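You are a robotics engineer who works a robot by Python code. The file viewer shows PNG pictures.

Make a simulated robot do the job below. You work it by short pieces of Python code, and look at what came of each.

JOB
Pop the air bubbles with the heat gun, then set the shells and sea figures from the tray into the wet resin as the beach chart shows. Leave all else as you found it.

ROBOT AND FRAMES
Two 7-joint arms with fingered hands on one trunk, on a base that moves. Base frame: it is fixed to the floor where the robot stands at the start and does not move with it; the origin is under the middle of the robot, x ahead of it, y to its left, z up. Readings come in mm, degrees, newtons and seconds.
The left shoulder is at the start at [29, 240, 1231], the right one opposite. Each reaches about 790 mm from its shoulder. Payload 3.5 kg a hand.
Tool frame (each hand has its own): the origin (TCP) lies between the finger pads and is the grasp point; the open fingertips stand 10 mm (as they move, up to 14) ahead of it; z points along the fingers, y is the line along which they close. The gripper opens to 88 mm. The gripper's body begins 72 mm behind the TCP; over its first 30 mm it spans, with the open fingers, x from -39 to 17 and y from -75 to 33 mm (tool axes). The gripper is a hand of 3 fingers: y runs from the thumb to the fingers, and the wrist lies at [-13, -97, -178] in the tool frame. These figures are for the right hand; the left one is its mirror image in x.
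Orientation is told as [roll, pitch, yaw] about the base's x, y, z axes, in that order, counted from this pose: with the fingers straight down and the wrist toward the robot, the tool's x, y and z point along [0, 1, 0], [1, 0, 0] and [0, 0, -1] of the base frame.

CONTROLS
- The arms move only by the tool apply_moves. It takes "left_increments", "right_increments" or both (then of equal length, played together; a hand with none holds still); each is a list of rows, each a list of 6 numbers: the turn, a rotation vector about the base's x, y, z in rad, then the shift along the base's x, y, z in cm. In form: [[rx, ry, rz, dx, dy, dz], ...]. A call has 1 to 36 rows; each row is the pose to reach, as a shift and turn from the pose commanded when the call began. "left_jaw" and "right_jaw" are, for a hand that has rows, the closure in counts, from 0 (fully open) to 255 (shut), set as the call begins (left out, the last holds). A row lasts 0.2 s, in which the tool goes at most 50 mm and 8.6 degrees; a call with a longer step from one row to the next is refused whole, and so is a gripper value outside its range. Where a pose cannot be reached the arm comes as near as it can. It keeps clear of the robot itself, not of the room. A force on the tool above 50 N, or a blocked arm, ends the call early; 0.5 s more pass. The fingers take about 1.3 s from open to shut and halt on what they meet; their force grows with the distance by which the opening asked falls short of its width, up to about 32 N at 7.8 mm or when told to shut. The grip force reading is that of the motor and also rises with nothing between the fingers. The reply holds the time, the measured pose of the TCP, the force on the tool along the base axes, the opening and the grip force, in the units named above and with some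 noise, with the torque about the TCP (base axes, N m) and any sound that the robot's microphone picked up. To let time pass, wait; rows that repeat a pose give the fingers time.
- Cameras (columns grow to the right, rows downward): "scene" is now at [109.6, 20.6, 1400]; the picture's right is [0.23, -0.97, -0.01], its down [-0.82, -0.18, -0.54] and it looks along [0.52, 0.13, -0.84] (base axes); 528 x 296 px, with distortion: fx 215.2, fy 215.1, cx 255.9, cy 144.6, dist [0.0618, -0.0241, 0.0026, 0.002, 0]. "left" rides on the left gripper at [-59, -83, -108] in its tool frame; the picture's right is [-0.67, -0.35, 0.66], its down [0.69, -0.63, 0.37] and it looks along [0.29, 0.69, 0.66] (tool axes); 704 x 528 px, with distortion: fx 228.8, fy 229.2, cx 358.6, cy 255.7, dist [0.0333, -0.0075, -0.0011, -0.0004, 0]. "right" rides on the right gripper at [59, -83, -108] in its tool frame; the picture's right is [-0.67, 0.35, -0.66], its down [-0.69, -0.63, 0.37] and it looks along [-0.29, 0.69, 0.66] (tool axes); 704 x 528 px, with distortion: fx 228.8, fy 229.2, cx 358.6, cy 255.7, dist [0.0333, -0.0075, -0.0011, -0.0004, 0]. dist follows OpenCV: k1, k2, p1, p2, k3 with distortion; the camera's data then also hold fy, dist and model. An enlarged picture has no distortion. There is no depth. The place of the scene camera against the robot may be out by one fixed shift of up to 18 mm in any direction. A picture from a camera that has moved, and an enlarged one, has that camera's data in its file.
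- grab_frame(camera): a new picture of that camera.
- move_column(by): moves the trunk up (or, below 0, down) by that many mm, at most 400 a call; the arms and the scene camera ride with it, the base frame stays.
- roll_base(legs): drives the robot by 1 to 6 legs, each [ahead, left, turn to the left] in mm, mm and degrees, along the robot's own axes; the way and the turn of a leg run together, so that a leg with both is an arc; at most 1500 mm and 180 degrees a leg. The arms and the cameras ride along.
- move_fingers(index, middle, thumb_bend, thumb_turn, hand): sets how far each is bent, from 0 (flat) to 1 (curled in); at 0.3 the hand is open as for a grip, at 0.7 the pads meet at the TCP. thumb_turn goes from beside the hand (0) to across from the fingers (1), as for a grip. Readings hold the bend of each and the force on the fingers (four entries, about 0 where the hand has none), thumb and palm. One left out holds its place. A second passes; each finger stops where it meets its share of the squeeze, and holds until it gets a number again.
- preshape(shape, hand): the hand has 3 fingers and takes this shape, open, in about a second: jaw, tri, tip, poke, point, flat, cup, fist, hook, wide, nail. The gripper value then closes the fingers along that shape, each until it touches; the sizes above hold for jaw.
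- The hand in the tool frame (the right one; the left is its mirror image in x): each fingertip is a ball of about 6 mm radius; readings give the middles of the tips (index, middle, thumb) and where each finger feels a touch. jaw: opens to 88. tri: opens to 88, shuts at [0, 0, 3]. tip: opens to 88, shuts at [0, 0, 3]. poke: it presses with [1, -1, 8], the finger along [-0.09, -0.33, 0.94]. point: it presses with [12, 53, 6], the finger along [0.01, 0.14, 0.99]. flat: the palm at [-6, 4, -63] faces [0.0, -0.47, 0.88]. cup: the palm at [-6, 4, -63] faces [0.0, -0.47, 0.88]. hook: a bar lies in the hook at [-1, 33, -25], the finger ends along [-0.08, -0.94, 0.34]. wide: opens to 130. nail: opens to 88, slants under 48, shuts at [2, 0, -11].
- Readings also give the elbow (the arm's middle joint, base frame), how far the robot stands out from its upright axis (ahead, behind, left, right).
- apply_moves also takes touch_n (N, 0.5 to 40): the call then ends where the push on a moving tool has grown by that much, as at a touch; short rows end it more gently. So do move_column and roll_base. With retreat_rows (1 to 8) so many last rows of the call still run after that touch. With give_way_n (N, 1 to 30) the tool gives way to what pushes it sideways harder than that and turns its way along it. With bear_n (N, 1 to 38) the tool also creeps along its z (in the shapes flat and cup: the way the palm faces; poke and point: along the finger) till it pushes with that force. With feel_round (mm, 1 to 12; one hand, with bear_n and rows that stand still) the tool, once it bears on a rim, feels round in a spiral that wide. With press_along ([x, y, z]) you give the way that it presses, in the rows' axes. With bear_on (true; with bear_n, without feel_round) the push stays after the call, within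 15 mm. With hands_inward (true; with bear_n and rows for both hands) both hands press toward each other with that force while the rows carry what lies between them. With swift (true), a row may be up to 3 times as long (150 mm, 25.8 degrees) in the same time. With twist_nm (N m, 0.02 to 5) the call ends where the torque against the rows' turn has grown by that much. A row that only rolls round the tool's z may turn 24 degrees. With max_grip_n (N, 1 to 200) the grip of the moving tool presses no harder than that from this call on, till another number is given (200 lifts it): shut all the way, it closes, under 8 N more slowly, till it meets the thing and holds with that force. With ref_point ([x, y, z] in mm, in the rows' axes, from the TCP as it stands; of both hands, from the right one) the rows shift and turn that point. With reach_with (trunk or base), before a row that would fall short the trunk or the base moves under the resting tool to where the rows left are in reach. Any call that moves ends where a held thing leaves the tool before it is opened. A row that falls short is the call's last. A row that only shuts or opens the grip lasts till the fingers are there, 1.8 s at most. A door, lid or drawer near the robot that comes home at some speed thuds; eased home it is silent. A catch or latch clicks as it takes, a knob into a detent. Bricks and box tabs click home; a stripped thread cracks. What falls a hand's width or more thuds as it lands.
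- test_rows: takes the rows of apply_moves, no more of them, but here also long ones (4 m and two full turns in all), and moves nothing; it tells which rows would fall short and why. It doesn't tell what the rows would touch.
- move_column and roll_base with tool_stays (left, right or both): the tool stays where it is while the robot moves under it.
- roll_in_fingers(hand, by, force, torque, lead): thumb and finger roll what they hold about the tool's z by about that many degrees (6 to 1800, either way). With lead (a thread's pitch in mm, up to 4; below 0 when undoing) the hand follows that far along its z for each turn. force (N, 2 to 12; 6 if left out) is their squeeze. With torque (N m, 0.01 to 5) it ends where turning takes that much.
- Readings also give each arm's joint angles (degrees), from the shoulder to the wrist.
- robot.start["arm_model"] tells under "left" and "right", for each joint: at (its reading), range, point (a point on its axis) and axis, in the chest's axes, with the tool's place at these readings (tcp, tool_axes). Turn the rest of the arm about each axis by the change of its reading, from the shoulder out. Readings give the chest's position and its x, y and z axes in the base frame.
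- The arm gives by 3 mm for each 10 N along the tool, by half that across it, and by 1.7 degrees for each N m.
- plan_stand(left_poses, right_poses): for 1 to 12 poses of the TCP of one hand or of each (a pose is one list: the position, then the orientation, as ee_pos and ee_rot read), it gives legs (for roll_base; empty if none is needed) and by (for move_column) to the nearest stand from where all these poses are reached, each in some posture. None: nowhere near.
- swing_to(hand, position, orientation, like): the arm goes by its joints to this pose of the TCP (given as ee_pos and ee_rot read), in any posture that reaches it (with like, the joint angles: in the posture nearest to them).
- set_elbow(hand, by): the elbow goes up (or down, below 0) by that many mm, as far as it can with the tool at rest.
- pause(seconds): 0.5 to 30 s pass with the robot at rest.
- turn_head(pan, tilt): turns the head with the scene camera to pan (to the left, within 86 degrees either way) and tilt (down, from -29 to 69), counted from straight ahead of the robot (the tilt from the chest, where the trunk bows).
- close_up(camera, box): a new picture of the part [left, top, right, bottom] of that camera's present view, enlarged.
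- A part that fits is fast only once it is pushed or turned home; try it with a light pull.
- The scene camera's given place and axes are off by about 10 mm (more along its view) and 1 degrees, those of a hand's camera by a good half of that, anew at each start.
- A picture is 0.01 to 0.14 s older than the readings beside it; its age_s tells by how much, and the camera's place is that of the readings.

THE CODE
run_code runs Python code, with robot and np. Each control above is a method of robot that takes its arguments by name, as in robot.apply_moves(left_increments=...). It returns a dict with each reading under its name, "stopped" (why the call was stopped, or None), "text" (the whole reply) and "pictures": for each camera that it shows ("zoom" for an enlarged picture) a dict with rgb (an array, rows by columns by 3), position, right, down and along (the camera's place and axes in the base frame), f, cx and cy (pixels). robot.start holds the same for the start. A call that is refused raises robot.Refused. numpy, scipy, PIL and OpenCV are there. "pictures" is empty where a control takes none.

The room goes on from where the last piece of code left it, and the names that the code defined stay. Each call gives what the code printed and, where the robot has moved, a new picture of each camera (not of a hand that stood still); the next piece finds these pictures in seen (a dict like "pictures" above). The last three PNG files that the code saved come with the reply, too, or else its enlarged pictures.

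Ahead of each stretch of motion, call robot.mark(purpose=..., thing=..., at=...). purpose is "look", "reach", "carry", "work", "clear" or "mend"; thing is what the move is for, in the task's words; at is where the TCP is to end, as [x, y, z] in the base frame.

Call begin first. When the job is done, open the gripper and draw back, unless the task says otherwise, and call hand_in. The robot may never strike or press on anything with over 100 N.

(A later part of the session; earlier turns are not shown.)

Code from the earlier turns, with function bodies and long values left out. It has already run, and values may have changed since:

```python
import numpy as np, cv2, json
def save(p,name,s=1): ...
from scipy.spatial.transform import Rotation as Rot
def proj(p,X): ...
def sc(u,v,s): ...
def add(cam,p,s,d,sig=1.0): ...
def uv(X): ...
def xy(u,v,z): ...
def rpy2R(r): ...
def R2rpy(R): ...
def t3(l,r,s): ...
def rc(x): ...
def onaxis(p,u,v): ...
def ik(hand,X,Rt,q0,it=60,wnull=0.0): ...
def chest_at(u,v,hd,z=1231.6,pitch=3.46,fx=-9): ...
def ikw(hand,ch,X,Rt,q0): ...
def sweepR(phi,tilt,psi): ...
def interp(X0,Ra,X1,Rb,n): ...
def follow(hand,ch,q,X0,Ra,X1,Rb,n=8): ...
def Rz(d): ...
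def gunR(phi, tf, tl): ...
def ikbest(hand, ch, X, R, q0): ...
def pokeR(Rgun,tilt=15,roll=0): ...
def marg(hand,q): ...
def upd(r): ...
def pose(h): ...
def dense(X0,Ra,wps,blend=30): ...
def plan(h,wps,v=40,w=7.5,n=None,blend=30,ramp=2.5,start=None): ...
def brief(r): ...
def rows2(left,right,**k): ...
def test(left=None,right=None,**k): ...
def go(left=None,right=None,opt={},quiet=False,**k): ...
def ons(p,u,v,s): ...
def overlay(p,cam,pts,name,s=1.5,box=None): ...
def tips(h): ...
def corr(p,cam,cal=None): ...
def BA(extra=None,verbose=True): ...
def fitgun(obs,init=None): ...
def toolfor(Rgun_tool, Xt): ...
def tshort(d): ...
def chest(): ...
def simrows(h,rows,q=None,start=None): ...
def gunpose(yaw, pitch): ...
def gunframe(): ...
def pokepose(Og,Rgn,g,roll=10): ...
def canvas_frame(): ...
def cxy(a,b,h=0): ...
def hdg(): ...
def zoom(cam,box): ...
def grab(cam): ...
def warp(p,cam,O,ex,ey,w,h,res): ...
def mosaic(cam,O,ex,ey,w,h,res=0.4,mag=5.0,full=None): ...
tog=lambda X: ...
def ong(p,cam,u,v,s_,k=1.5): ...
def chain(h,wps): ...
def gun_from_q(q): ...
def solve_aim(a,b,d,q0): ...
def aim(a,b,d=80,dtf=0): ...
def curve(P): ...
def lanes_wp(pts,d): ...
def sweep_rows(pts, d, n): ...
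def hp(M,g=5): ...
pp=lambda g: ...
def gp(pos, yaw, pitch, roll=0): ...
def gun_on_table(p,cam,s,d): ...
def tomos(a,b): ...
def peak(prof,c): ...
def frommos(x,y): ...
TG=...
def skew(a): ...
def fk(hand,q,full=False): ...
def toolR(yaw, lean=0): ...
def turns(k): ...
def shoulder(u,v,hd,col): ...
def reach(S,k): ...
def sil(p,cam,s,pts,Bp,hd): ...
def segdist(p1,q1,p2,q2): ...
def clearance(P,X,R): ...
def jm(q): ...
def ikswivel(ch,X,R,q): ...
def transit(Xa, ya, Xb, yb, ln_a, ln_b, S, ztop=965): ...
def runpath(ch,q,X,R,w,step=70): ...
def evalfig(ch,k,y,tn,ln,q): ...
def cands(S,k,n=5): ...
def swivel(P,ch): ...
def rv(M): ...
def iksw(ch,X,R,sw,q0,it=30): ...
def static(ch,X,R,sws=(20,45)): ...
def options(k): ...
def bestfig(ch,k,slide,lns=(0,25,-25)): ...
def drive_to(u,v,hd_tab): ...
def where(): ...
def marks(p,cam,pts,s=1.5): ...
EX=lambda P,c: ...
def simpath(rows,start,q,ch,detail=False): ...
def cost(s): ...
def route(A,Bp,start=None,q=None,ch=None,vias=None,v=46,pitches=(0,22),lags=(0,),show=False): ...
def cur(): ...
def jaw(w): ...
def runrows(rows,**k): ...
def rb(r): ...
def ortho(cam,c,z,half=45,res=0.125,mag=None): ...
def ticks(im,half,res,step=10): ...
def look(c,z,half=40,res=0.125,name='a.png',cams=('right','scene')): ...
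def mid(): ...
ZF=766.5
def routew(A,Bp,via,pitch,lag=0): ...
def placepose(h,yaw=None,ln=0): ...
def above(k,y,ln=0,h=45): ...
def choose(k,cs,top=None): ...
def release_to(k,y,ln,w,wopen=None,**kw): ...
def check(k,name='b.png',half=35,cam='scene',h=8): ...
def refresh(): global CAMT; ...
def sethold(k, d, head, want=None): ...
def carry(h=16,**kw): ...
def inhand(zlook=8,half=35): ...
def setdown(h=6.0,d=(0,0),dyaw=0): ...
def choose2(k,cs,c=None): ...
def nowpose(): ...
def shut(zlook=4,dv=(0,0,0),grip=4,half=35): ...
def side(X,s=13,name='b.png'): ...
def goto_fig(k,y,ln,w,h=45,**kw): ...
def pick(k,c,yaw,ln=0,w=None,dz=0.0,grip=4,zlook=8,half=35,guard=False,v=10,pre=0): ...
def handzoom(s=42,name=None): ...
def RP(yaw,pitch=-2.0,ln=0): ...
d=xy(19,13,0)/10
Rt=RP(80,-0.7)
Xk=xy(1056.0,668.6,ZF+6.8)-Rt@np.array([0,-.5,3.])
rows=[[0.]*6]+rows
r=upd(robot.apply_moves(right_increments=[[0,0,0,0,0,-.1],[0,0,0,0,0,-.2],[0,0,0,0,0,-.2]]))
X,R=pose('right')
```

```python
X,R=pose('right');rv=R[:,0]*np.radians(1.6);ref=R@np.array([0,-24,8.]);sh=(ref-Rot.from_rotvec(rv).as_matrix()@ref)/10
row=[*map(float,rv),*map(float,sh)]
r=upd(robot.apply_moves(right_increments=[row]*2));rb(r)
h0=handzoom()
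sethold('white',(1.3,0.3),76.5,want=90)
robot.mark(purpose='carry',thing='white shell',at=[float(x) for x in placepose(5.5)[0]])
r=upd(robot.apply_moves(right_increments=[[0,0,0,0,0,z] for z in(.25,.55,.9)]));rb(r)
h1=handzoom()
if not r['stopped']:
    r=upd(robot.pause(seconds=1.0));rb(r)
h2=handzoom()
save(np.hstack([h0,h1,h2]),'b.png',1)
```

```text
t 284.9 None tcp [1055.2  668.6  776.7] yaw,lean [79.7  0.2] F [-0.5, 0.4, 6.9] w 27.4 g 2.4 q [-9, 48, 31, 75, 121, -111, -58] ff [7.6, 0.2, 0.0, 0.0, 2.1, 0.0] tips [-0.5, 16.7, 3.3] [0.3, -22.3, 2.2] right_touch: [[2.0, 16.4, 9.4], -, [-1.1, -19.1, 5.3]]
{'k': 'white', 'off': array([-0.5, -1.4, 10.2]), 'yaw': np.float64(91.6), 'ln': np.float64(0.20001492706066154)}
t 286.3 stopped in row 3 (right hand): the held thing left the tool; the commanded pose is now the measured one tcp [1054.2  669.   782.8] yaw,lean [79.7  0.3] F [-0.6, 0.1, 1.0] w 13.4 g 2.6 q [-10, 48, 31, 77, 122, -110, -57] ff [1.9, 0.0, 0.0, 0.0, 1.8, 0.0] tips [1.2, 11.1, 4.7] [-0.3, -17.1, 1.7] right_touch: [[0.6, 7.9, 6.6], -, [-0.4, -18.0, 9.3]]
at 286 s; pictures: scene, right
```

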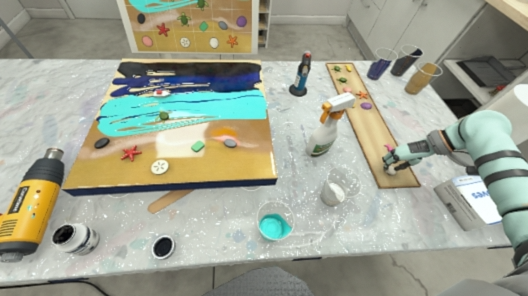

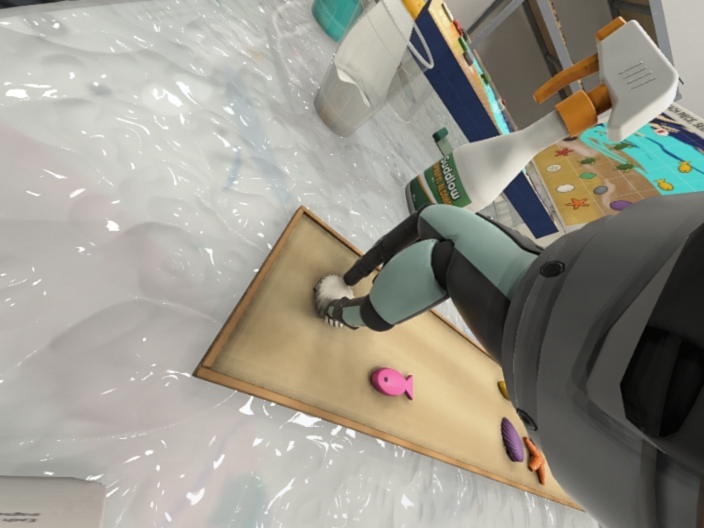

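```python
save(np.hstack([h0,h1,handzoom()]),'b.png',1)
X,R=pose('right');look((1056,668.6),ZF+4,half=35,res=35/320)
U=proj(corr(grab('scene'),'scene'),xy(1056,668,ZF+6))[0];s=9;save(zoom('scene',[U[0]-s*1.78,U[1]-s,U[0]+s*1.78,U[1]+s]),'c.png',2)
```

```text
at 286 s; pictures: a.png, c.png
```

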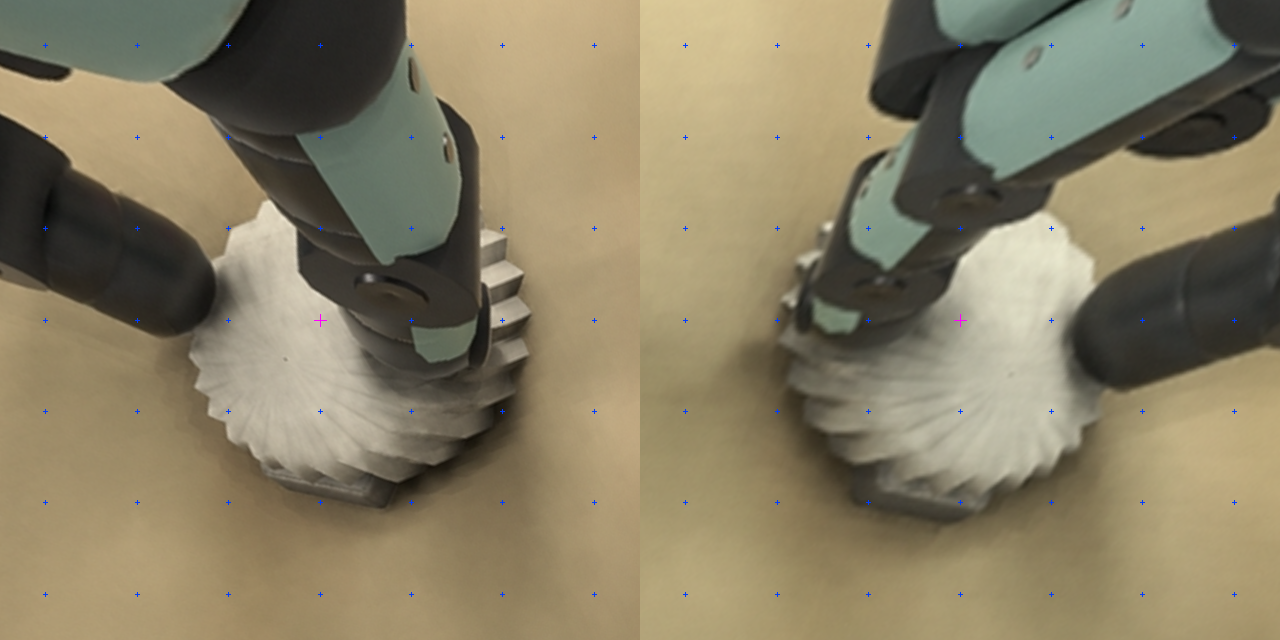

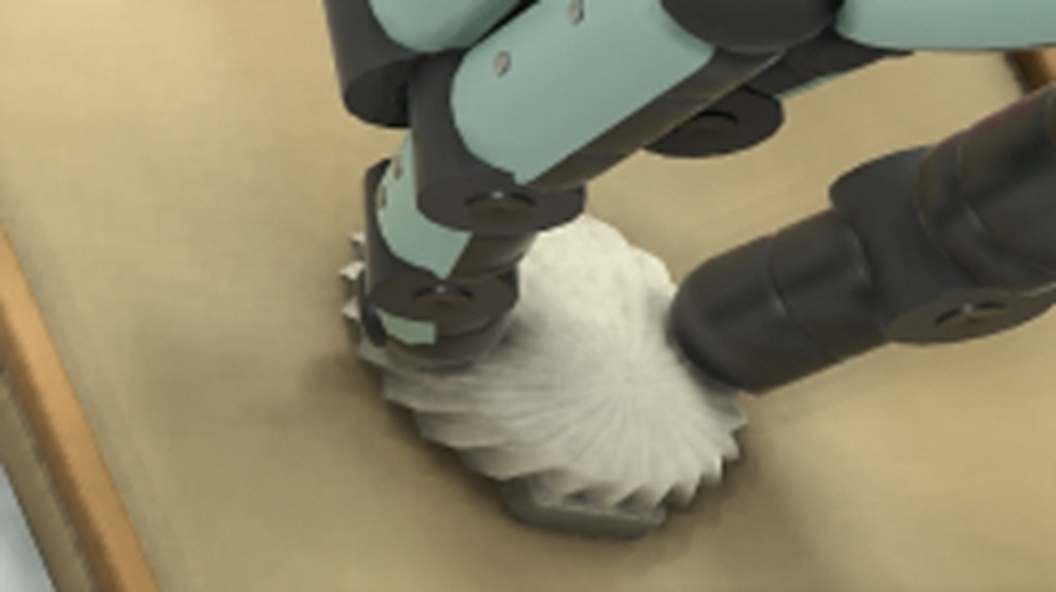

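```python
robot.mark(purpose='mend',thing='white shell',at=[float(x) for x in xy(1057,669,ZF+3)])
Xn,Rn=pose('right');Rt=RP(84,15)
r=go(right=[(Xn+[0,0,10],Rn),(xy(1057,669,ZF+32),Rt)],v=10,w=8,blend=4,opt=dict(right_jaw=jaw(45)),quiet=True);rb(r)
r=upd(robot.preshape(shape='nail',hand='right'));rb(r)
r=upd(robot.apply_moves(right_increments=[[0.]*6],right_jaw=jaw(18)));rb(r);print(r['right_bend'])
r=upd(robot.move_fingers(thumb_bend=0.43,hand='right'));rb(r);print(r['right_bend'],r['right_shape'],r['right_fingertips'])
X,R=pose('right');print([uv(t) for t in tips('right')])
U=proj(corr(grab('scene'),'scene'),X)[0];s=13;save(zoom('scene',[U[0]-s*1.78,U[1]-s,U[0]+s*1.78,U[1]+s]),'c.png',2)
handzoom(60,'b.png');
```

```text
t 287.6 None tcp [1057.3  670.4  797.4] yaw,lean [84.  -0.1] F [0.5, 0.2, -0.2] w 44.2 g 0.0 q [-12, 52, 26, 87, 112, -110, -50] ff [0.0, 0.0, 0.0, 0.0, 0.0, 0.0] tips [0.7, 28.5, 3.4] [-0.2, -29.3, 2.8]
t 288.5 None tcp [1057.4  670.5  797.4] yaw,lean [84.  -0.1] F [-0.1, -0.1, 0.4] w 83.5 g 0.0 q [-12, 52, 26, 87, 112, -110, -50] ff [0.0, 0.1, 0.1, 0.1, 0.0, 0.0] tips [0.0, 48.5, 1.8] [-1.3, -49.5, 0.3]
t 291.0 None tcp [1057.4  670.5  797.4] yaw,lean [84.  -0.1] F [0.1, -0.3, 0.1] w 19.5 g 0.2 q [-12, 52, 26, 87, 112, -110, -50] ff [0.0, 0.0, 0.1, 0.0, 0.1, 0.1] tips [1.9, 14.5, -11.8] [1.6, -18.0, -12.2]
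[0.72, 0.94, 0.5, 1.0]
t 292.3 None tcp [1057.4  670.5  797.4] yaw,lean [84.  -0.1] F [-0.1, 0.6, -0.4] w 17.8 g 0.0 q [-12, 52, 26, 87, 112, -110, -50] ff [0.0, 0.1, 0.0, 0.0, 0.0, 0.0] tips [1.9, 14.5, -11.8] [1.2, -17.8, -8.2]
[0.72, 0.93, 0.5, 1.0] fingers [[1.9, 14.5, -11.8], [-6.9, -2.8, -39.1], [1.2, -17.8, -8.2]]
[array([1040.2,  670.4,  805. ]), array([1050.7,  678.2,  835.9]), array([1072.2,  667.7,  809.9])]
at 292 s; pictures: scene, right, c.png, b.png
```

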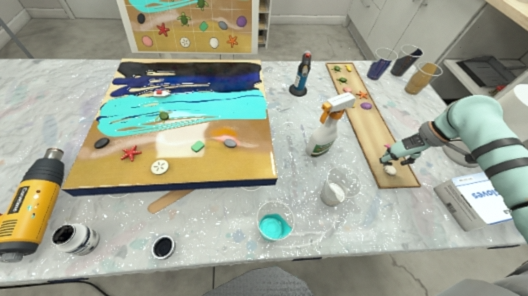

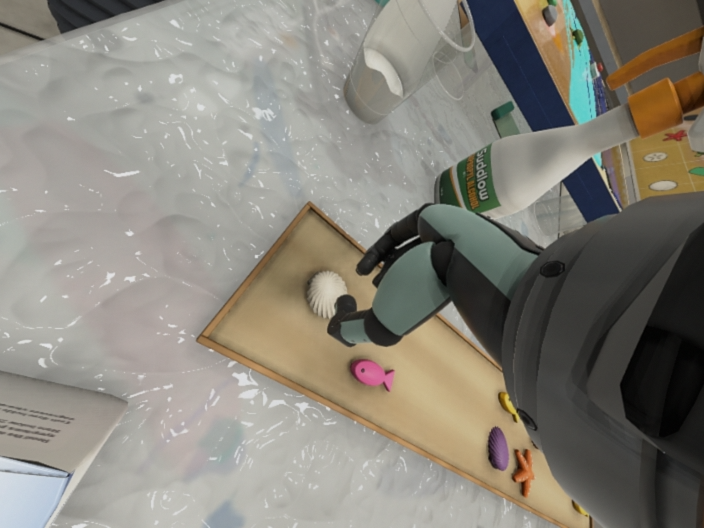

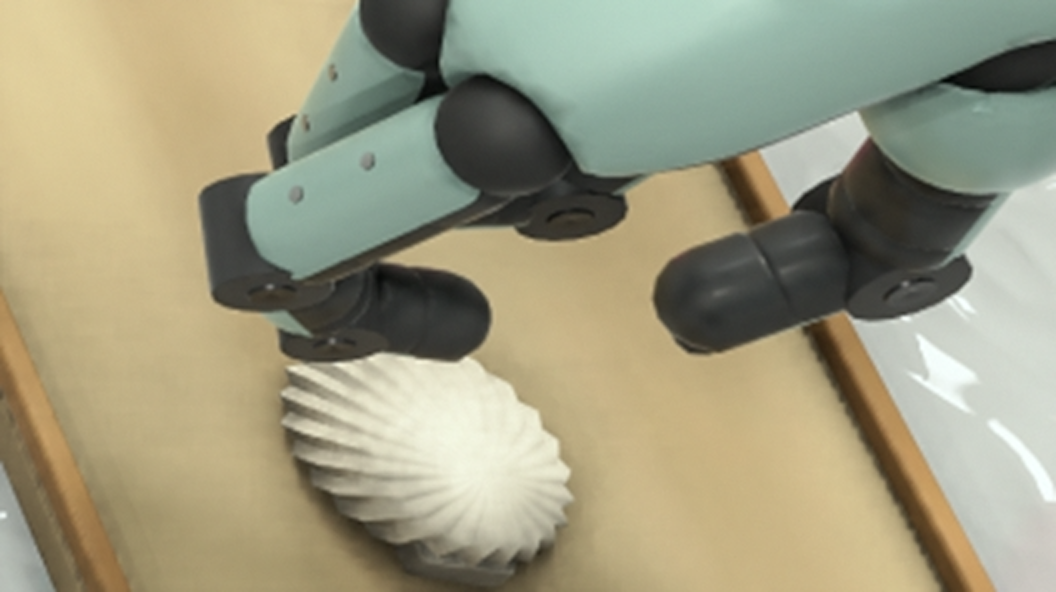

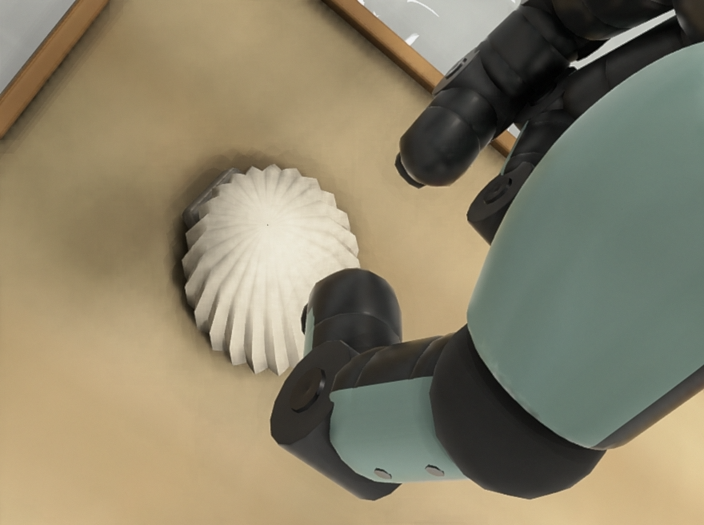

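```python
print(r['text'])
r=upd(robot.pause(seconds=0.5));rb(r);print(r['right_bend'],r['right_shape'],r['right_fingertips'])
```

```text
t: 292.3
left_ee_pos: [303.9, 31.2, 858.4]
left_ee_rot: [-4.3, 0.1, -32.6]
left_wrist_force: [-0.4, -0.4, 0.0]
left_mean force: [-0.12, 0.02, -0.01]
left_torque: [0.0, -0.05, -0.02]
left_width: 99.4
left_grasp_force: 0.0
left_shape: wide
left_bend: [0.27, 0.27, 0.09, 0.98]
left_finger forces: [0.0, 0.0, 0.1, 0.1, 0.0, 0.0]
left_fingertips: [[-5.1, 54.9, -1.0], [9.2, 55.2, 0.7], [-0.5, -56.3, -1.8]]
left_joint angles: [-20.9, 67.7, 21.2, 90.2, 139.4, -98.8, -52.6]
left_elbow: [66.0, -123.5, 1075.9]
right_ee_pos: [892.7, -877.9, 797.4]
right_ee_rot: [0.1, 15.0, 97.1]
right_wrist_force: [-0.1, 0.6, -0.4]
right_mean force: [-0.11, 0.12, -0.13]
right_torque: [0.0, 0.02, -0.04]
right_width: 17.8
right_grasp_force: 0.0
right_shape: fingers
right_bend: [0.72, 0.93, 0.5, 1.0]
right_finger forces: [0.0, 0.1, 0.0, 0.0, 0.0, 0.0]
right_fingertips: [[1.9, 14.5, -11.8], [-6.9, -2.8, -39.1], [1.2, -17.8, -8.2]]
right_joint angles: [-11.8, 52.5, 26.0, 87.0, 112.4, -109.6, -49.6]
right_elbow: [624.5, -960.4, 1004.8]
trunk travel left (down, up): [-251.0, 203.0]
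robot x, y, heading: [358.7, -550.6, 33.3]
stands out: [315.0, 265.0, 667.0, 668.0]
chest position: [366.4, -546.8, 1174.5]
chest axes: [[0.8318, 0.5439, -0.1113], [-0.5473, 0.837, -0.0001], [0.0931, 0.061, 0.9938]]
head pan, tilt: [-24.9, 50.1]
t 292.9 None tcp [1057.4  670.5  797.4] yaw,lean [84.  -0.1] F [-0.2, 0.5, -0.1] w 20.0 g 0.1 q [-12, 52, 26, 87, 112, -110, -50] ff [0.1, 0.0, 0.1, 0.0, 0.0, 0.1] tips [1.9, 14.5, -11.8] [1.7, -20.0, -6.6]
[0.72, 0.93, 0.5, 1.0] fingers [[1.9, 14.5, -11.8], [-6.9, -2.8, -39.1], [1.7, -20.0, -6.6]]
at 293 s; pictures: scene
```

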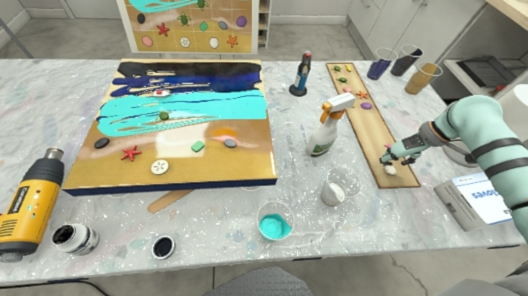

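```python
Xn,Rn=pose('right');Xt=xy(1050.0,668.5,ZF+18)
r=go(right=[(Xt,Rn)],v=4,ramp=2,opt=dict(max_grip_n=20),quiet=True);rb(r);print(r['right_bend'],r['right_shape'],r['right_fingertips'])
X,R=pose('right');print([uv(t) for t in tips('right')])
U=proj(corr(grab('scene'),'scene'),X)[0];s=13;save(zoom('scene',[U[0]-s*1.78,U[1]-s,U[0]+s*1.78,U[1]+s]),'c.png',2)
look((1057,668.6),ZF+4,half=35,res=35/320)
```

```text
t 294.6 None tcp [1050.1  667.   784. ] yaw,lean [84.  -0.1] F [0.2, -0.3, 0.7] w 33.5 g 0.0 q [-12, 51, 25, 87, 110, -108, -50] ff [0.0, 0.1, 0.0, 0.0, 0.0, 0.0] tips [1.9, 14.5, -11.8] [-6.4, -31.0, 1.5]
[0.72, 0.93, 0.38, 1.0] fingers [[1.9, 14.5, -11.8], [-6.9, -2.8, -39.1], [-6.4, -31.0, 1.5]]
[array([1032.9,  666.9,  791.6]), array([1043.5,  674.7,  822.5]), array([1080.9,  670.1,  790.6])]
at 295 s; pictures: scene, right, c.png, a.png
```

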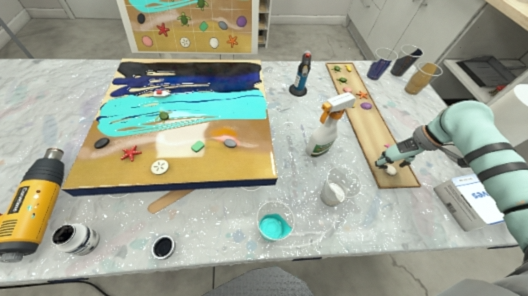

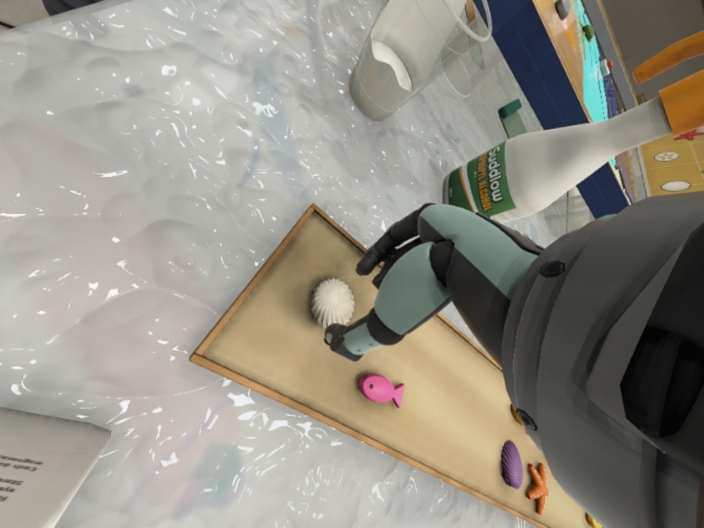

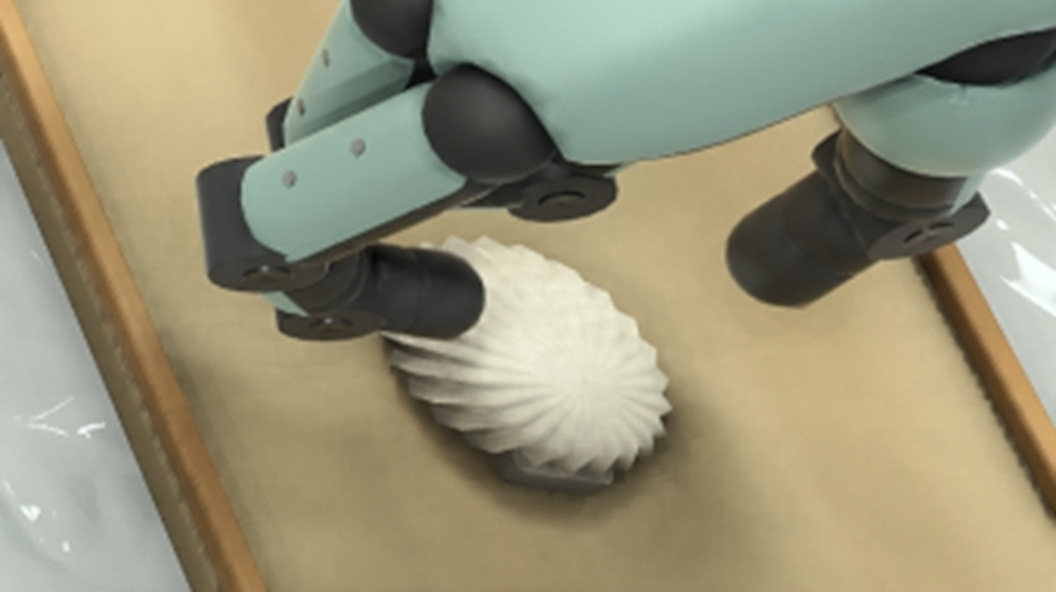

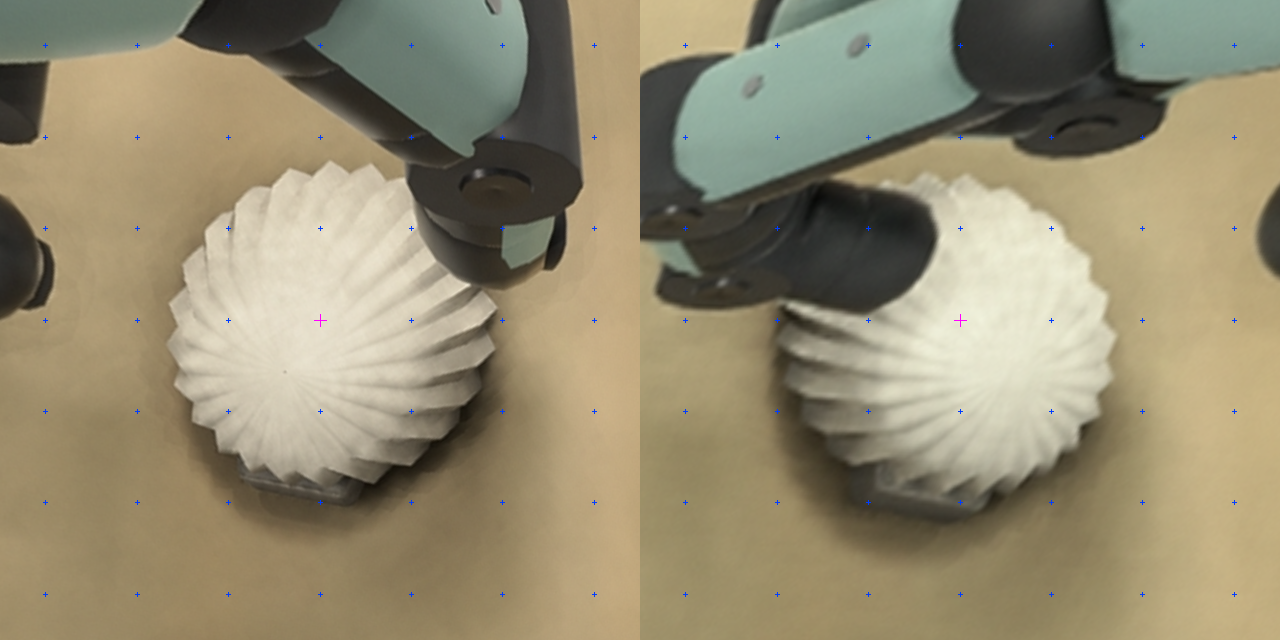

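```python
r=upd(robot.apply_moves(right_increments=[[0,0,0,0,0,z] for z in(-.3,-.6,-.7)]));rb(r);print(r['right_bend'],r['right_shape'],r['right_fingertips'])
X,R=pose('right');print([uv(t) for t in tips('right')])
U=proj(corr(grab('scene'),'scene'),X)[0];s=13;save(zoom('scene',[U[0]-s*1.78,U[1]-s,U[0]+s*1.78,U[1]+s]),'c.png',2)
look((1057,668.6),ZF+4,half=40)
```

```text
t 295.5 None tcp [1049.7  667.9  776.3] yaw,lean [84.  -0.1] F [0.9, 0.3, -0.2] w 36.6 g 0.0 q [-11, 50, 25, 86, 109, -108, -51] ff [0.1, 0.0, 0.1, 0.0, 0.1, 0.1] tips [1.9, 14.5, -11.8] [-7.2, -33.8, 1.3]
[0.72, 0.93, 0.37, 1.0] fingers [[1.9, 14.5, -11.8], [-6.9, -2.8, -39.1], [-7.2, -33.8, 1.3]]
[array([1032.5,  667.8,  783.9]), array([1043. ,  675.6,  814.8]), array([1083.2,  671.6,  783.8])]
at 296 s; pictures: scene, right, c.png, a.png
```

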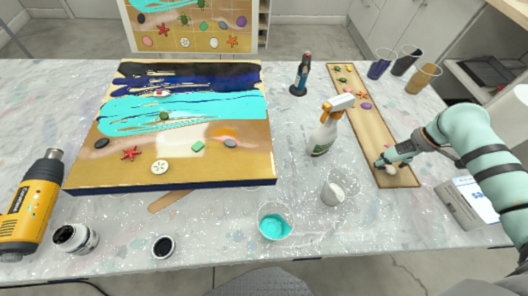

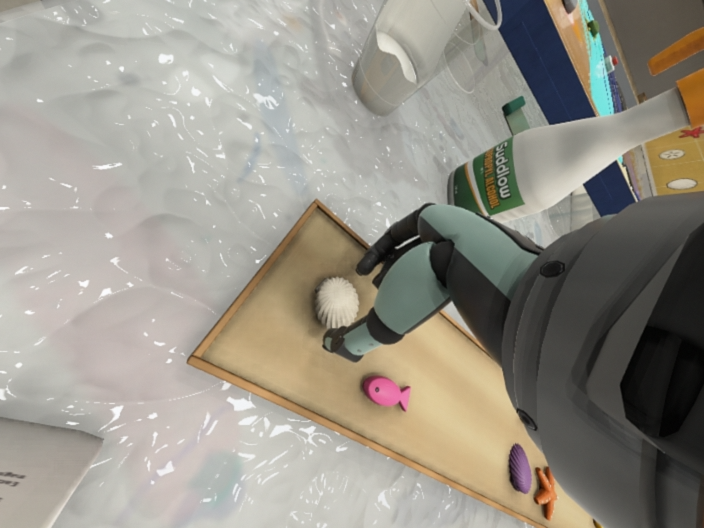

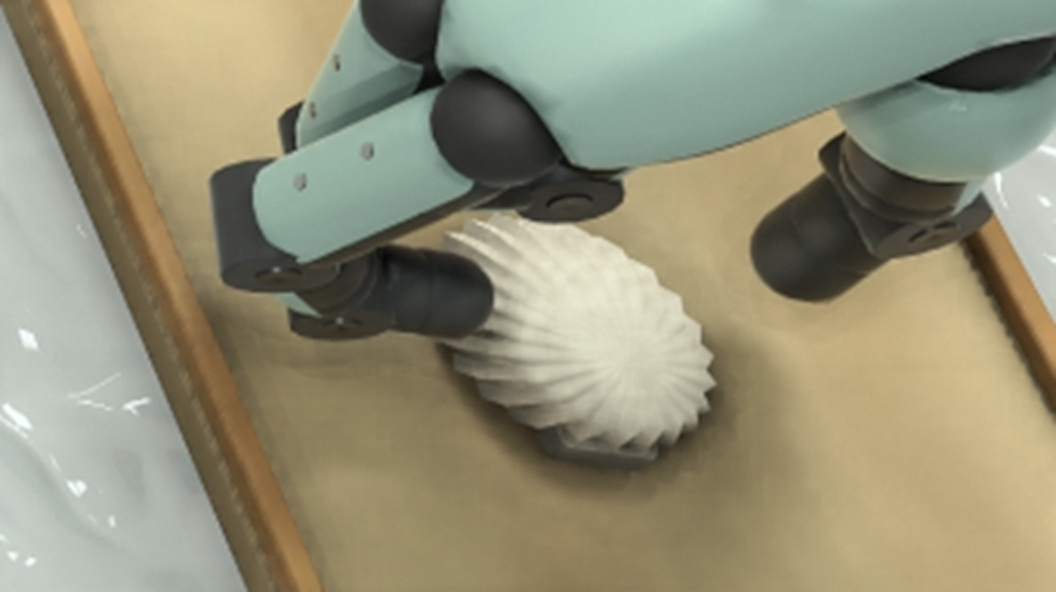

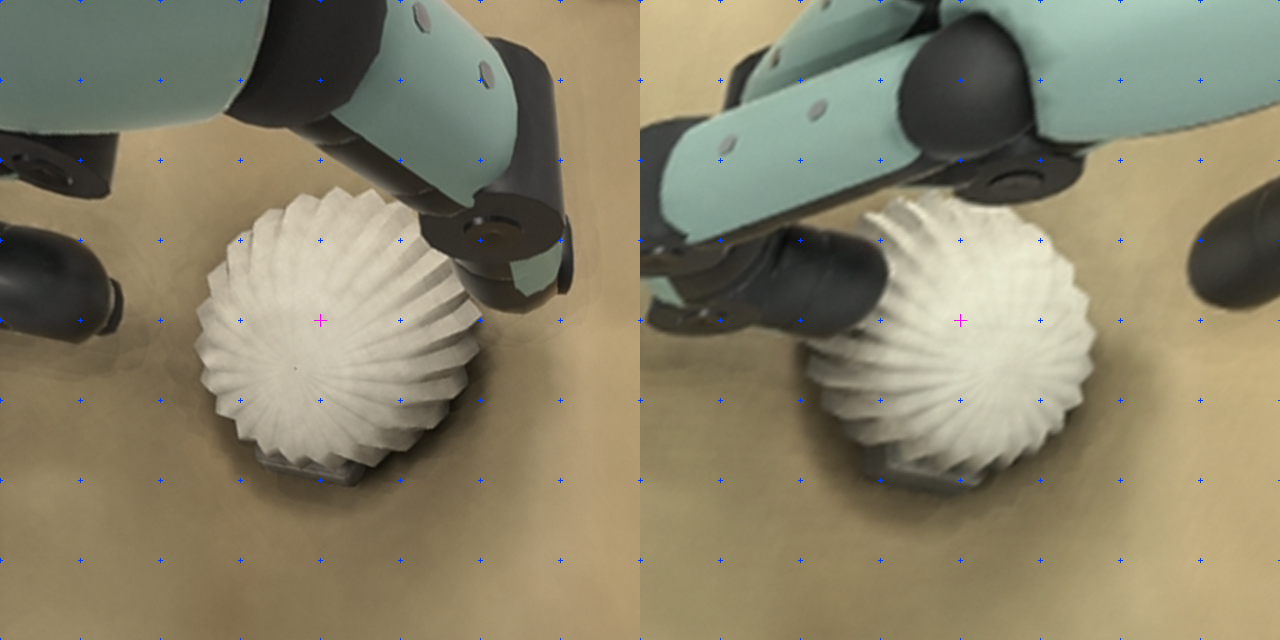

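```python
X,R=pose('right');Rt=RP(80,15);mid=R@np.array([-2.6,-9.5,-5]);Xt=X+mid+xy(1.2,-0.6,0)-Rt@np.array([-2.6,-9.5,-5]);Xt[2]=X[2]-8.5
rows=plan('right',[(Xt,Rt)],v=3,w=3,ramp=1.5);rows+= [rows[-1]]*2
r=upd(robot.apply_moves(right_increments=rows,bear_n=2,max_grip_n=3));rb(r);print(r['right_bend'],r['right_fingertips'])
print([uv(t) for t in tips('right')])
look((1057,668.6),ZF+4,half=40)
```

```text
t 297.2 None tcp [1051.7  667.7  765.7] yaw,lean [80.  -0.2] F [-0.1, 0.3, 2.7] w 40.3 g 1.0 q [-11, 48, 25, 85, 106, -105, -51] ff [2.5, 0.0, 0.0, 0.1, 0.0, 0.0] tips [1.9, 14.5, -11.8] [-4.8, -38.8, 0.8] right_touch: [[3.6, 19.0, -4.4], -, -]
[0.72, 0.93, 0.37, 1.0] [[1.9, 14.5, -11.8], [-6.9, -2.8, -39.1], [-4.8, -38.8, 0.8]]
[array([1034.6,  668.8,  773.4]), array([1045.7,  675.9,  804.2]), array([1089.7,  665.9,  774.9])]
at 297 s; pictures: scene, right, a.png
```

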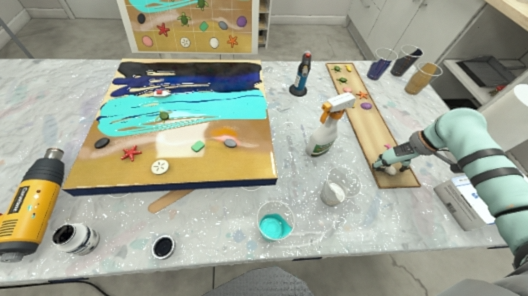

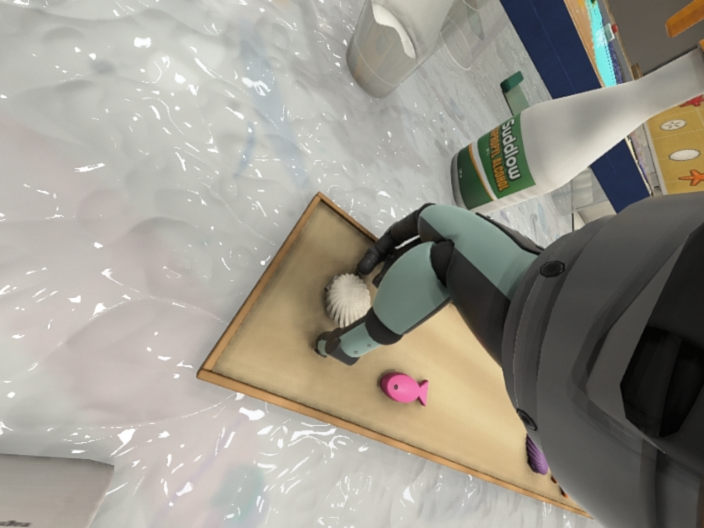

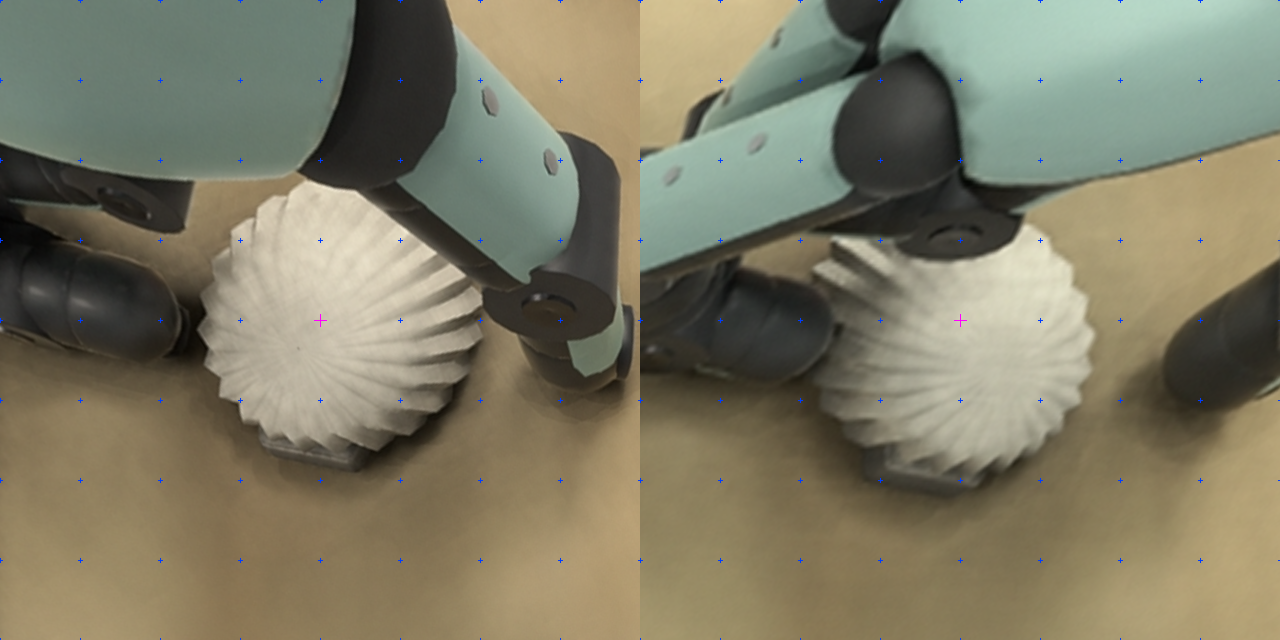

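```python
r=upd(robot.move_fingers(thumb_bend=0.62,hand='right'));rb(r);print(r['right_bend'],r['right_fingertips'])
for i in range(6):
    if r['right_finger forces'][4]>1.5: break
    r=upd(robot.pause(seconds=0.5));rb(r)
print([uv(t) for t in tips('right')])
look((1057,668.6),ZF+4,half=40);h0=handzoom(50,'b.png')
```

```text
t 298.2 None tcp [1052.2  667.5  766. ] yaw,lean [80.  -0.3] F [0.1, 0.0, 2.9] w 35.8 g 2.0 q [-11, 49, 25, 85, 106, -105, -50] ff [1.0, 0.1, 0.0, 0.0, 2.7, 0.0] tips [1.9, 14.5, -11.8] [-3.3, -34.4, 3.2] right_touch: [[3.7, 19.0, -5.9], -, [-3.3, -35.9, 8.9]]
[0.72, 0.93, 0.35, 1.0] [[1.9, 14.5, -11.8], [-6.9, -2.8, -39.1], [-3.3, -34.4, 3.2]]
[array([1035. ,  668.6,  773.7]), array([1046.1,  675.8,  804.5]), array([1086.3,  664.8,  771.8])]
at 298 s; pictures: scene, right, a.png, b.png
```

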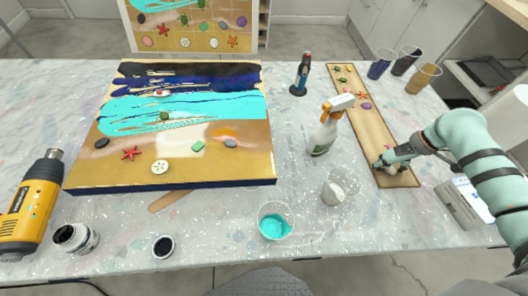

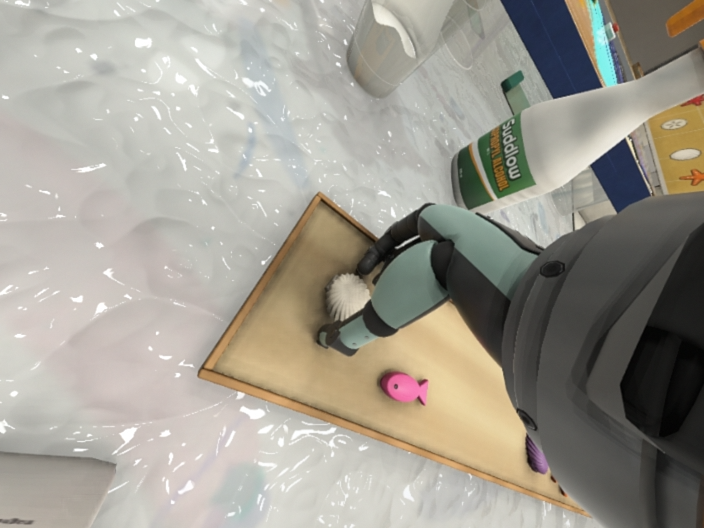

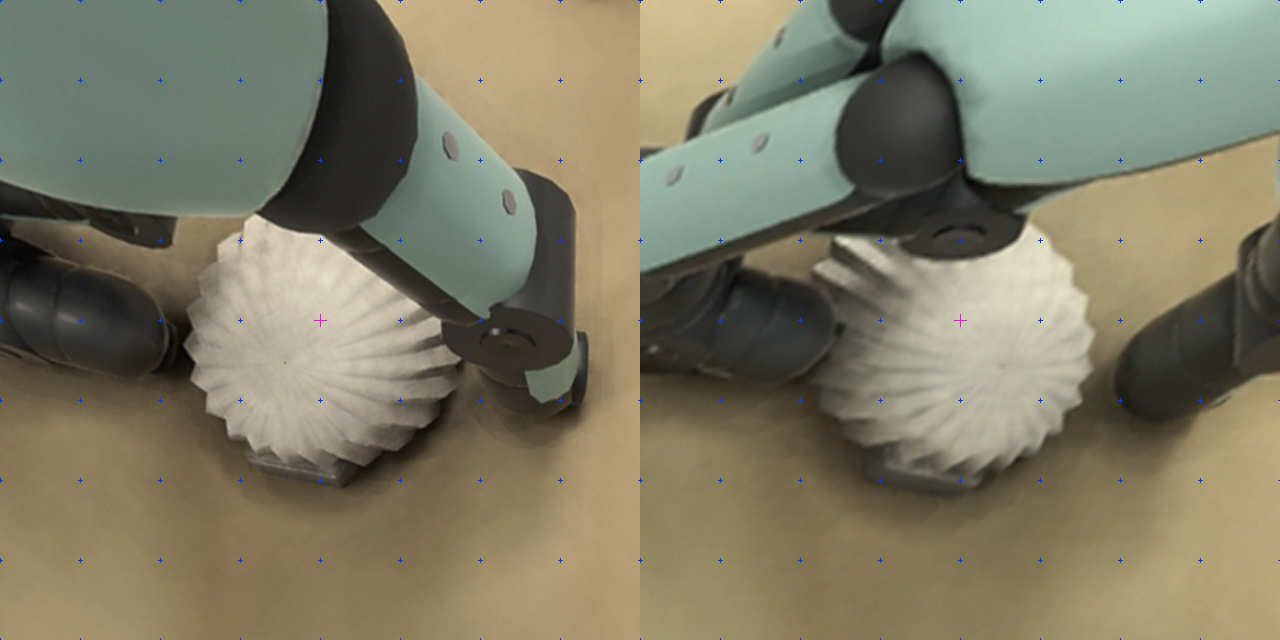

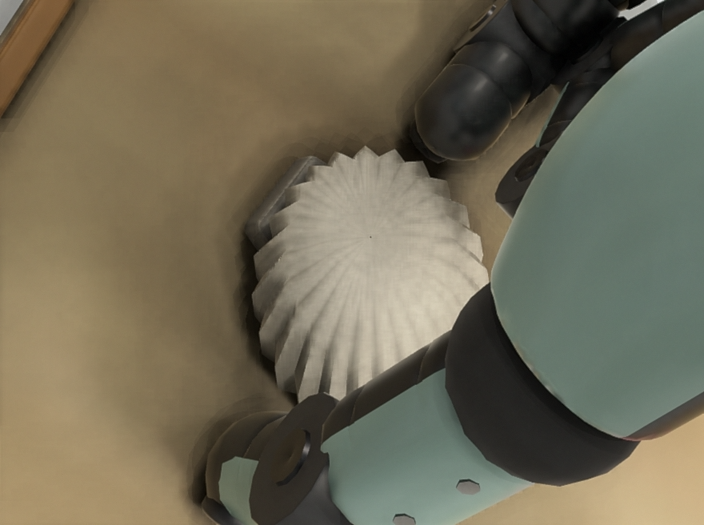

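```python
def rock(deg,ref_t,dz=0,n=2,**k):
    X,R=pose('right');rv=R[:,0]*np.radians(deg);ref=R@np.array(ref_t,float);sh=(ref-Rot.from_rotvec(rv).as_matrix()@ref+[0,0,dz])/10
    r=upd(robot.apply_moves(right_increments=[[*map(float,rv),*map(float,sh)]]*n,**k));rb(r);return r
r=rock(2.2,(2,19,-5),dz=0.5)
r=upd(robot.move_fingers(thumb_bend=0.62,hand='right'));rb(r);print(r['right_bend'],r['right_fingertips'])
print([uv(t) for t in tips('right')])
look((1057,668.6),ZF+4,half=40);h0=handzoom(50,'b.png')
```

```text
t 299.2 stopped in row 2 (right hand): the held thing left the tool; the commanded pose is now the measured one tcp [1051.6  665.9  766.2] yaw,lean [79.9 -0.1] F [-0.3, -0.3, 0.9] w 31.9 g 0.4 q [-11, 49, 24, 86, 104, -105, -49] ff [1.3, 0.1, 0.0, 0.0, 0.0, 0.0] tips [1.9, 14.5, -11.8] [-3.4, -29.0, 3.0] right_touch: [[0.1, 30.0, -10.6], -, -]
t 300.2 None tcp [1051.8  665.6  766.6] yaw,lean [79.9 -0.1] F [-0.4, 0.5, 1.4] w 29.8 g 0.8 q [-11, 49, 24, 87, 104, -105, -49] ff [1.5, 0.0, 0.0, 0.0, 2.0, 0.0] tips [2.0, 15.8, -11.8] [-5.9, -26.1, 3.5] right_touch: [[-1.4, 12.2, -5.7], -, [-4.1, -22.9, 6.9]]
[0.71, 0.93, 0.4, 1.0] [[2.0, 15.8, -11.8], [-6.9, -2.8, -39.1], [-5.9, -26.1, 3.5]]
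[array([1033.2,  666.9,  773.2]), array([1044.3,  674. ,  804.8]), array([1078.4,  666.9,  771. ])]
at 300 s; pictures: scene, right, a.png, b.png
```

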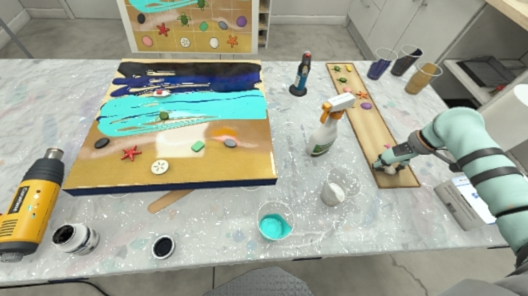

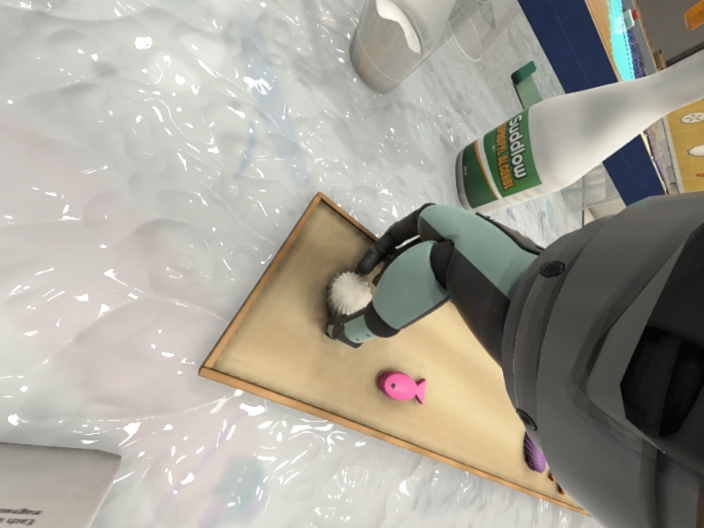

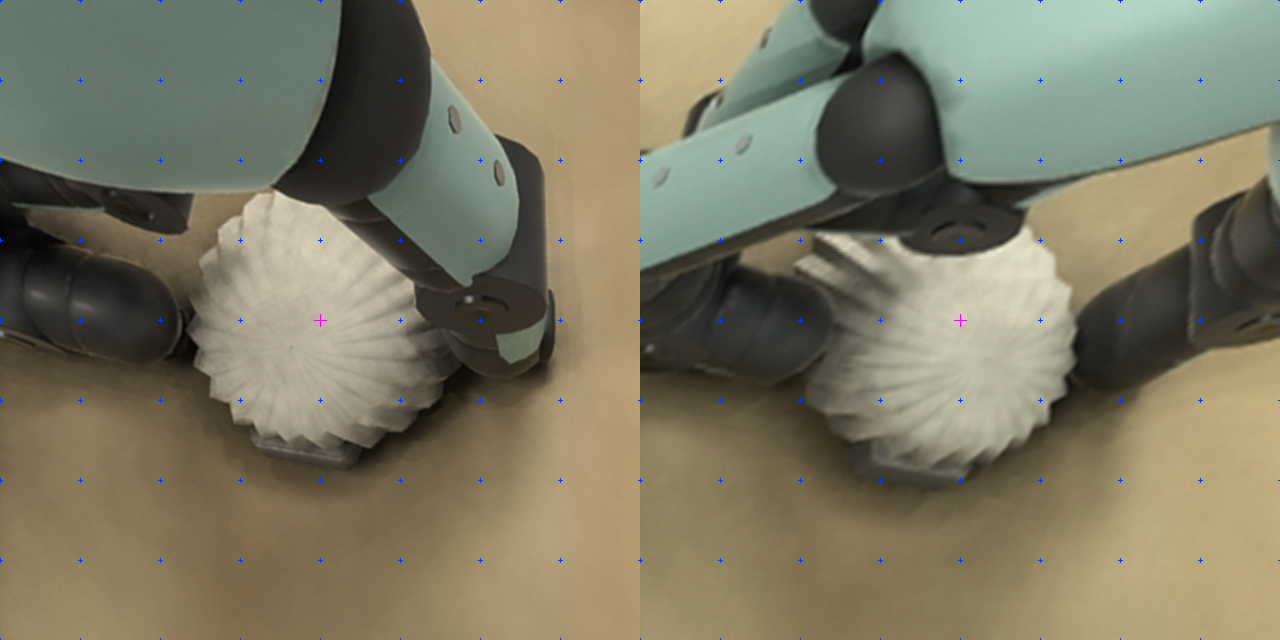

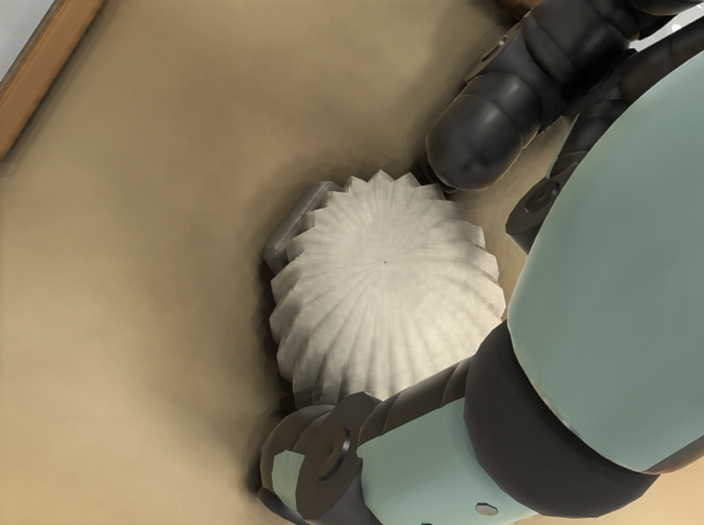

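```python
robot.mark(purpose='carry',thing='white shell',at=[float(x) for x in cxy(*TG['white'][:2],5)])
r=upd(robot.apply_moves(right_increments=[[0,0,0,0,0,z] for z in(0,.05,.2,.5,.8)]));rb(r)
h1=handzoom(50)
if not r['stopped']:
    r=upd(robot.pause(seconds=1.5));rb(r)
h2=handzoom(50)
save(np.hstack([h1,h2]),'b.png',1)
U=proj(corr(grab('scene'),'scene'),xy(1056,668,ZF+10))[0];s=9;save(zoom('scene',[U[0]-s*1.78,U[1]-s,U[0]+s*1.78,U[1]+s]),'c.png',2)
```

```text
t 301.9 stopped in row 5 (right hand): the held thing left the tool; the commanded pose is now the measured one tcp [1051.7  667.8  774. ] yaw,lean [79.9 -0.1] F [-0.1, 0.6, -0.1] w 25.8 g 0.0 q [-12, 50, 24, 88, 105, -105, -48] ff [0.0, 0.0, 0.0, 0.1, 0.1, 0.0] tips [1.6, 14.6, -11.0] [-6.9, -22.9, 2.9]
at 302 s; pictures: scene, right, b.png, c.png
```

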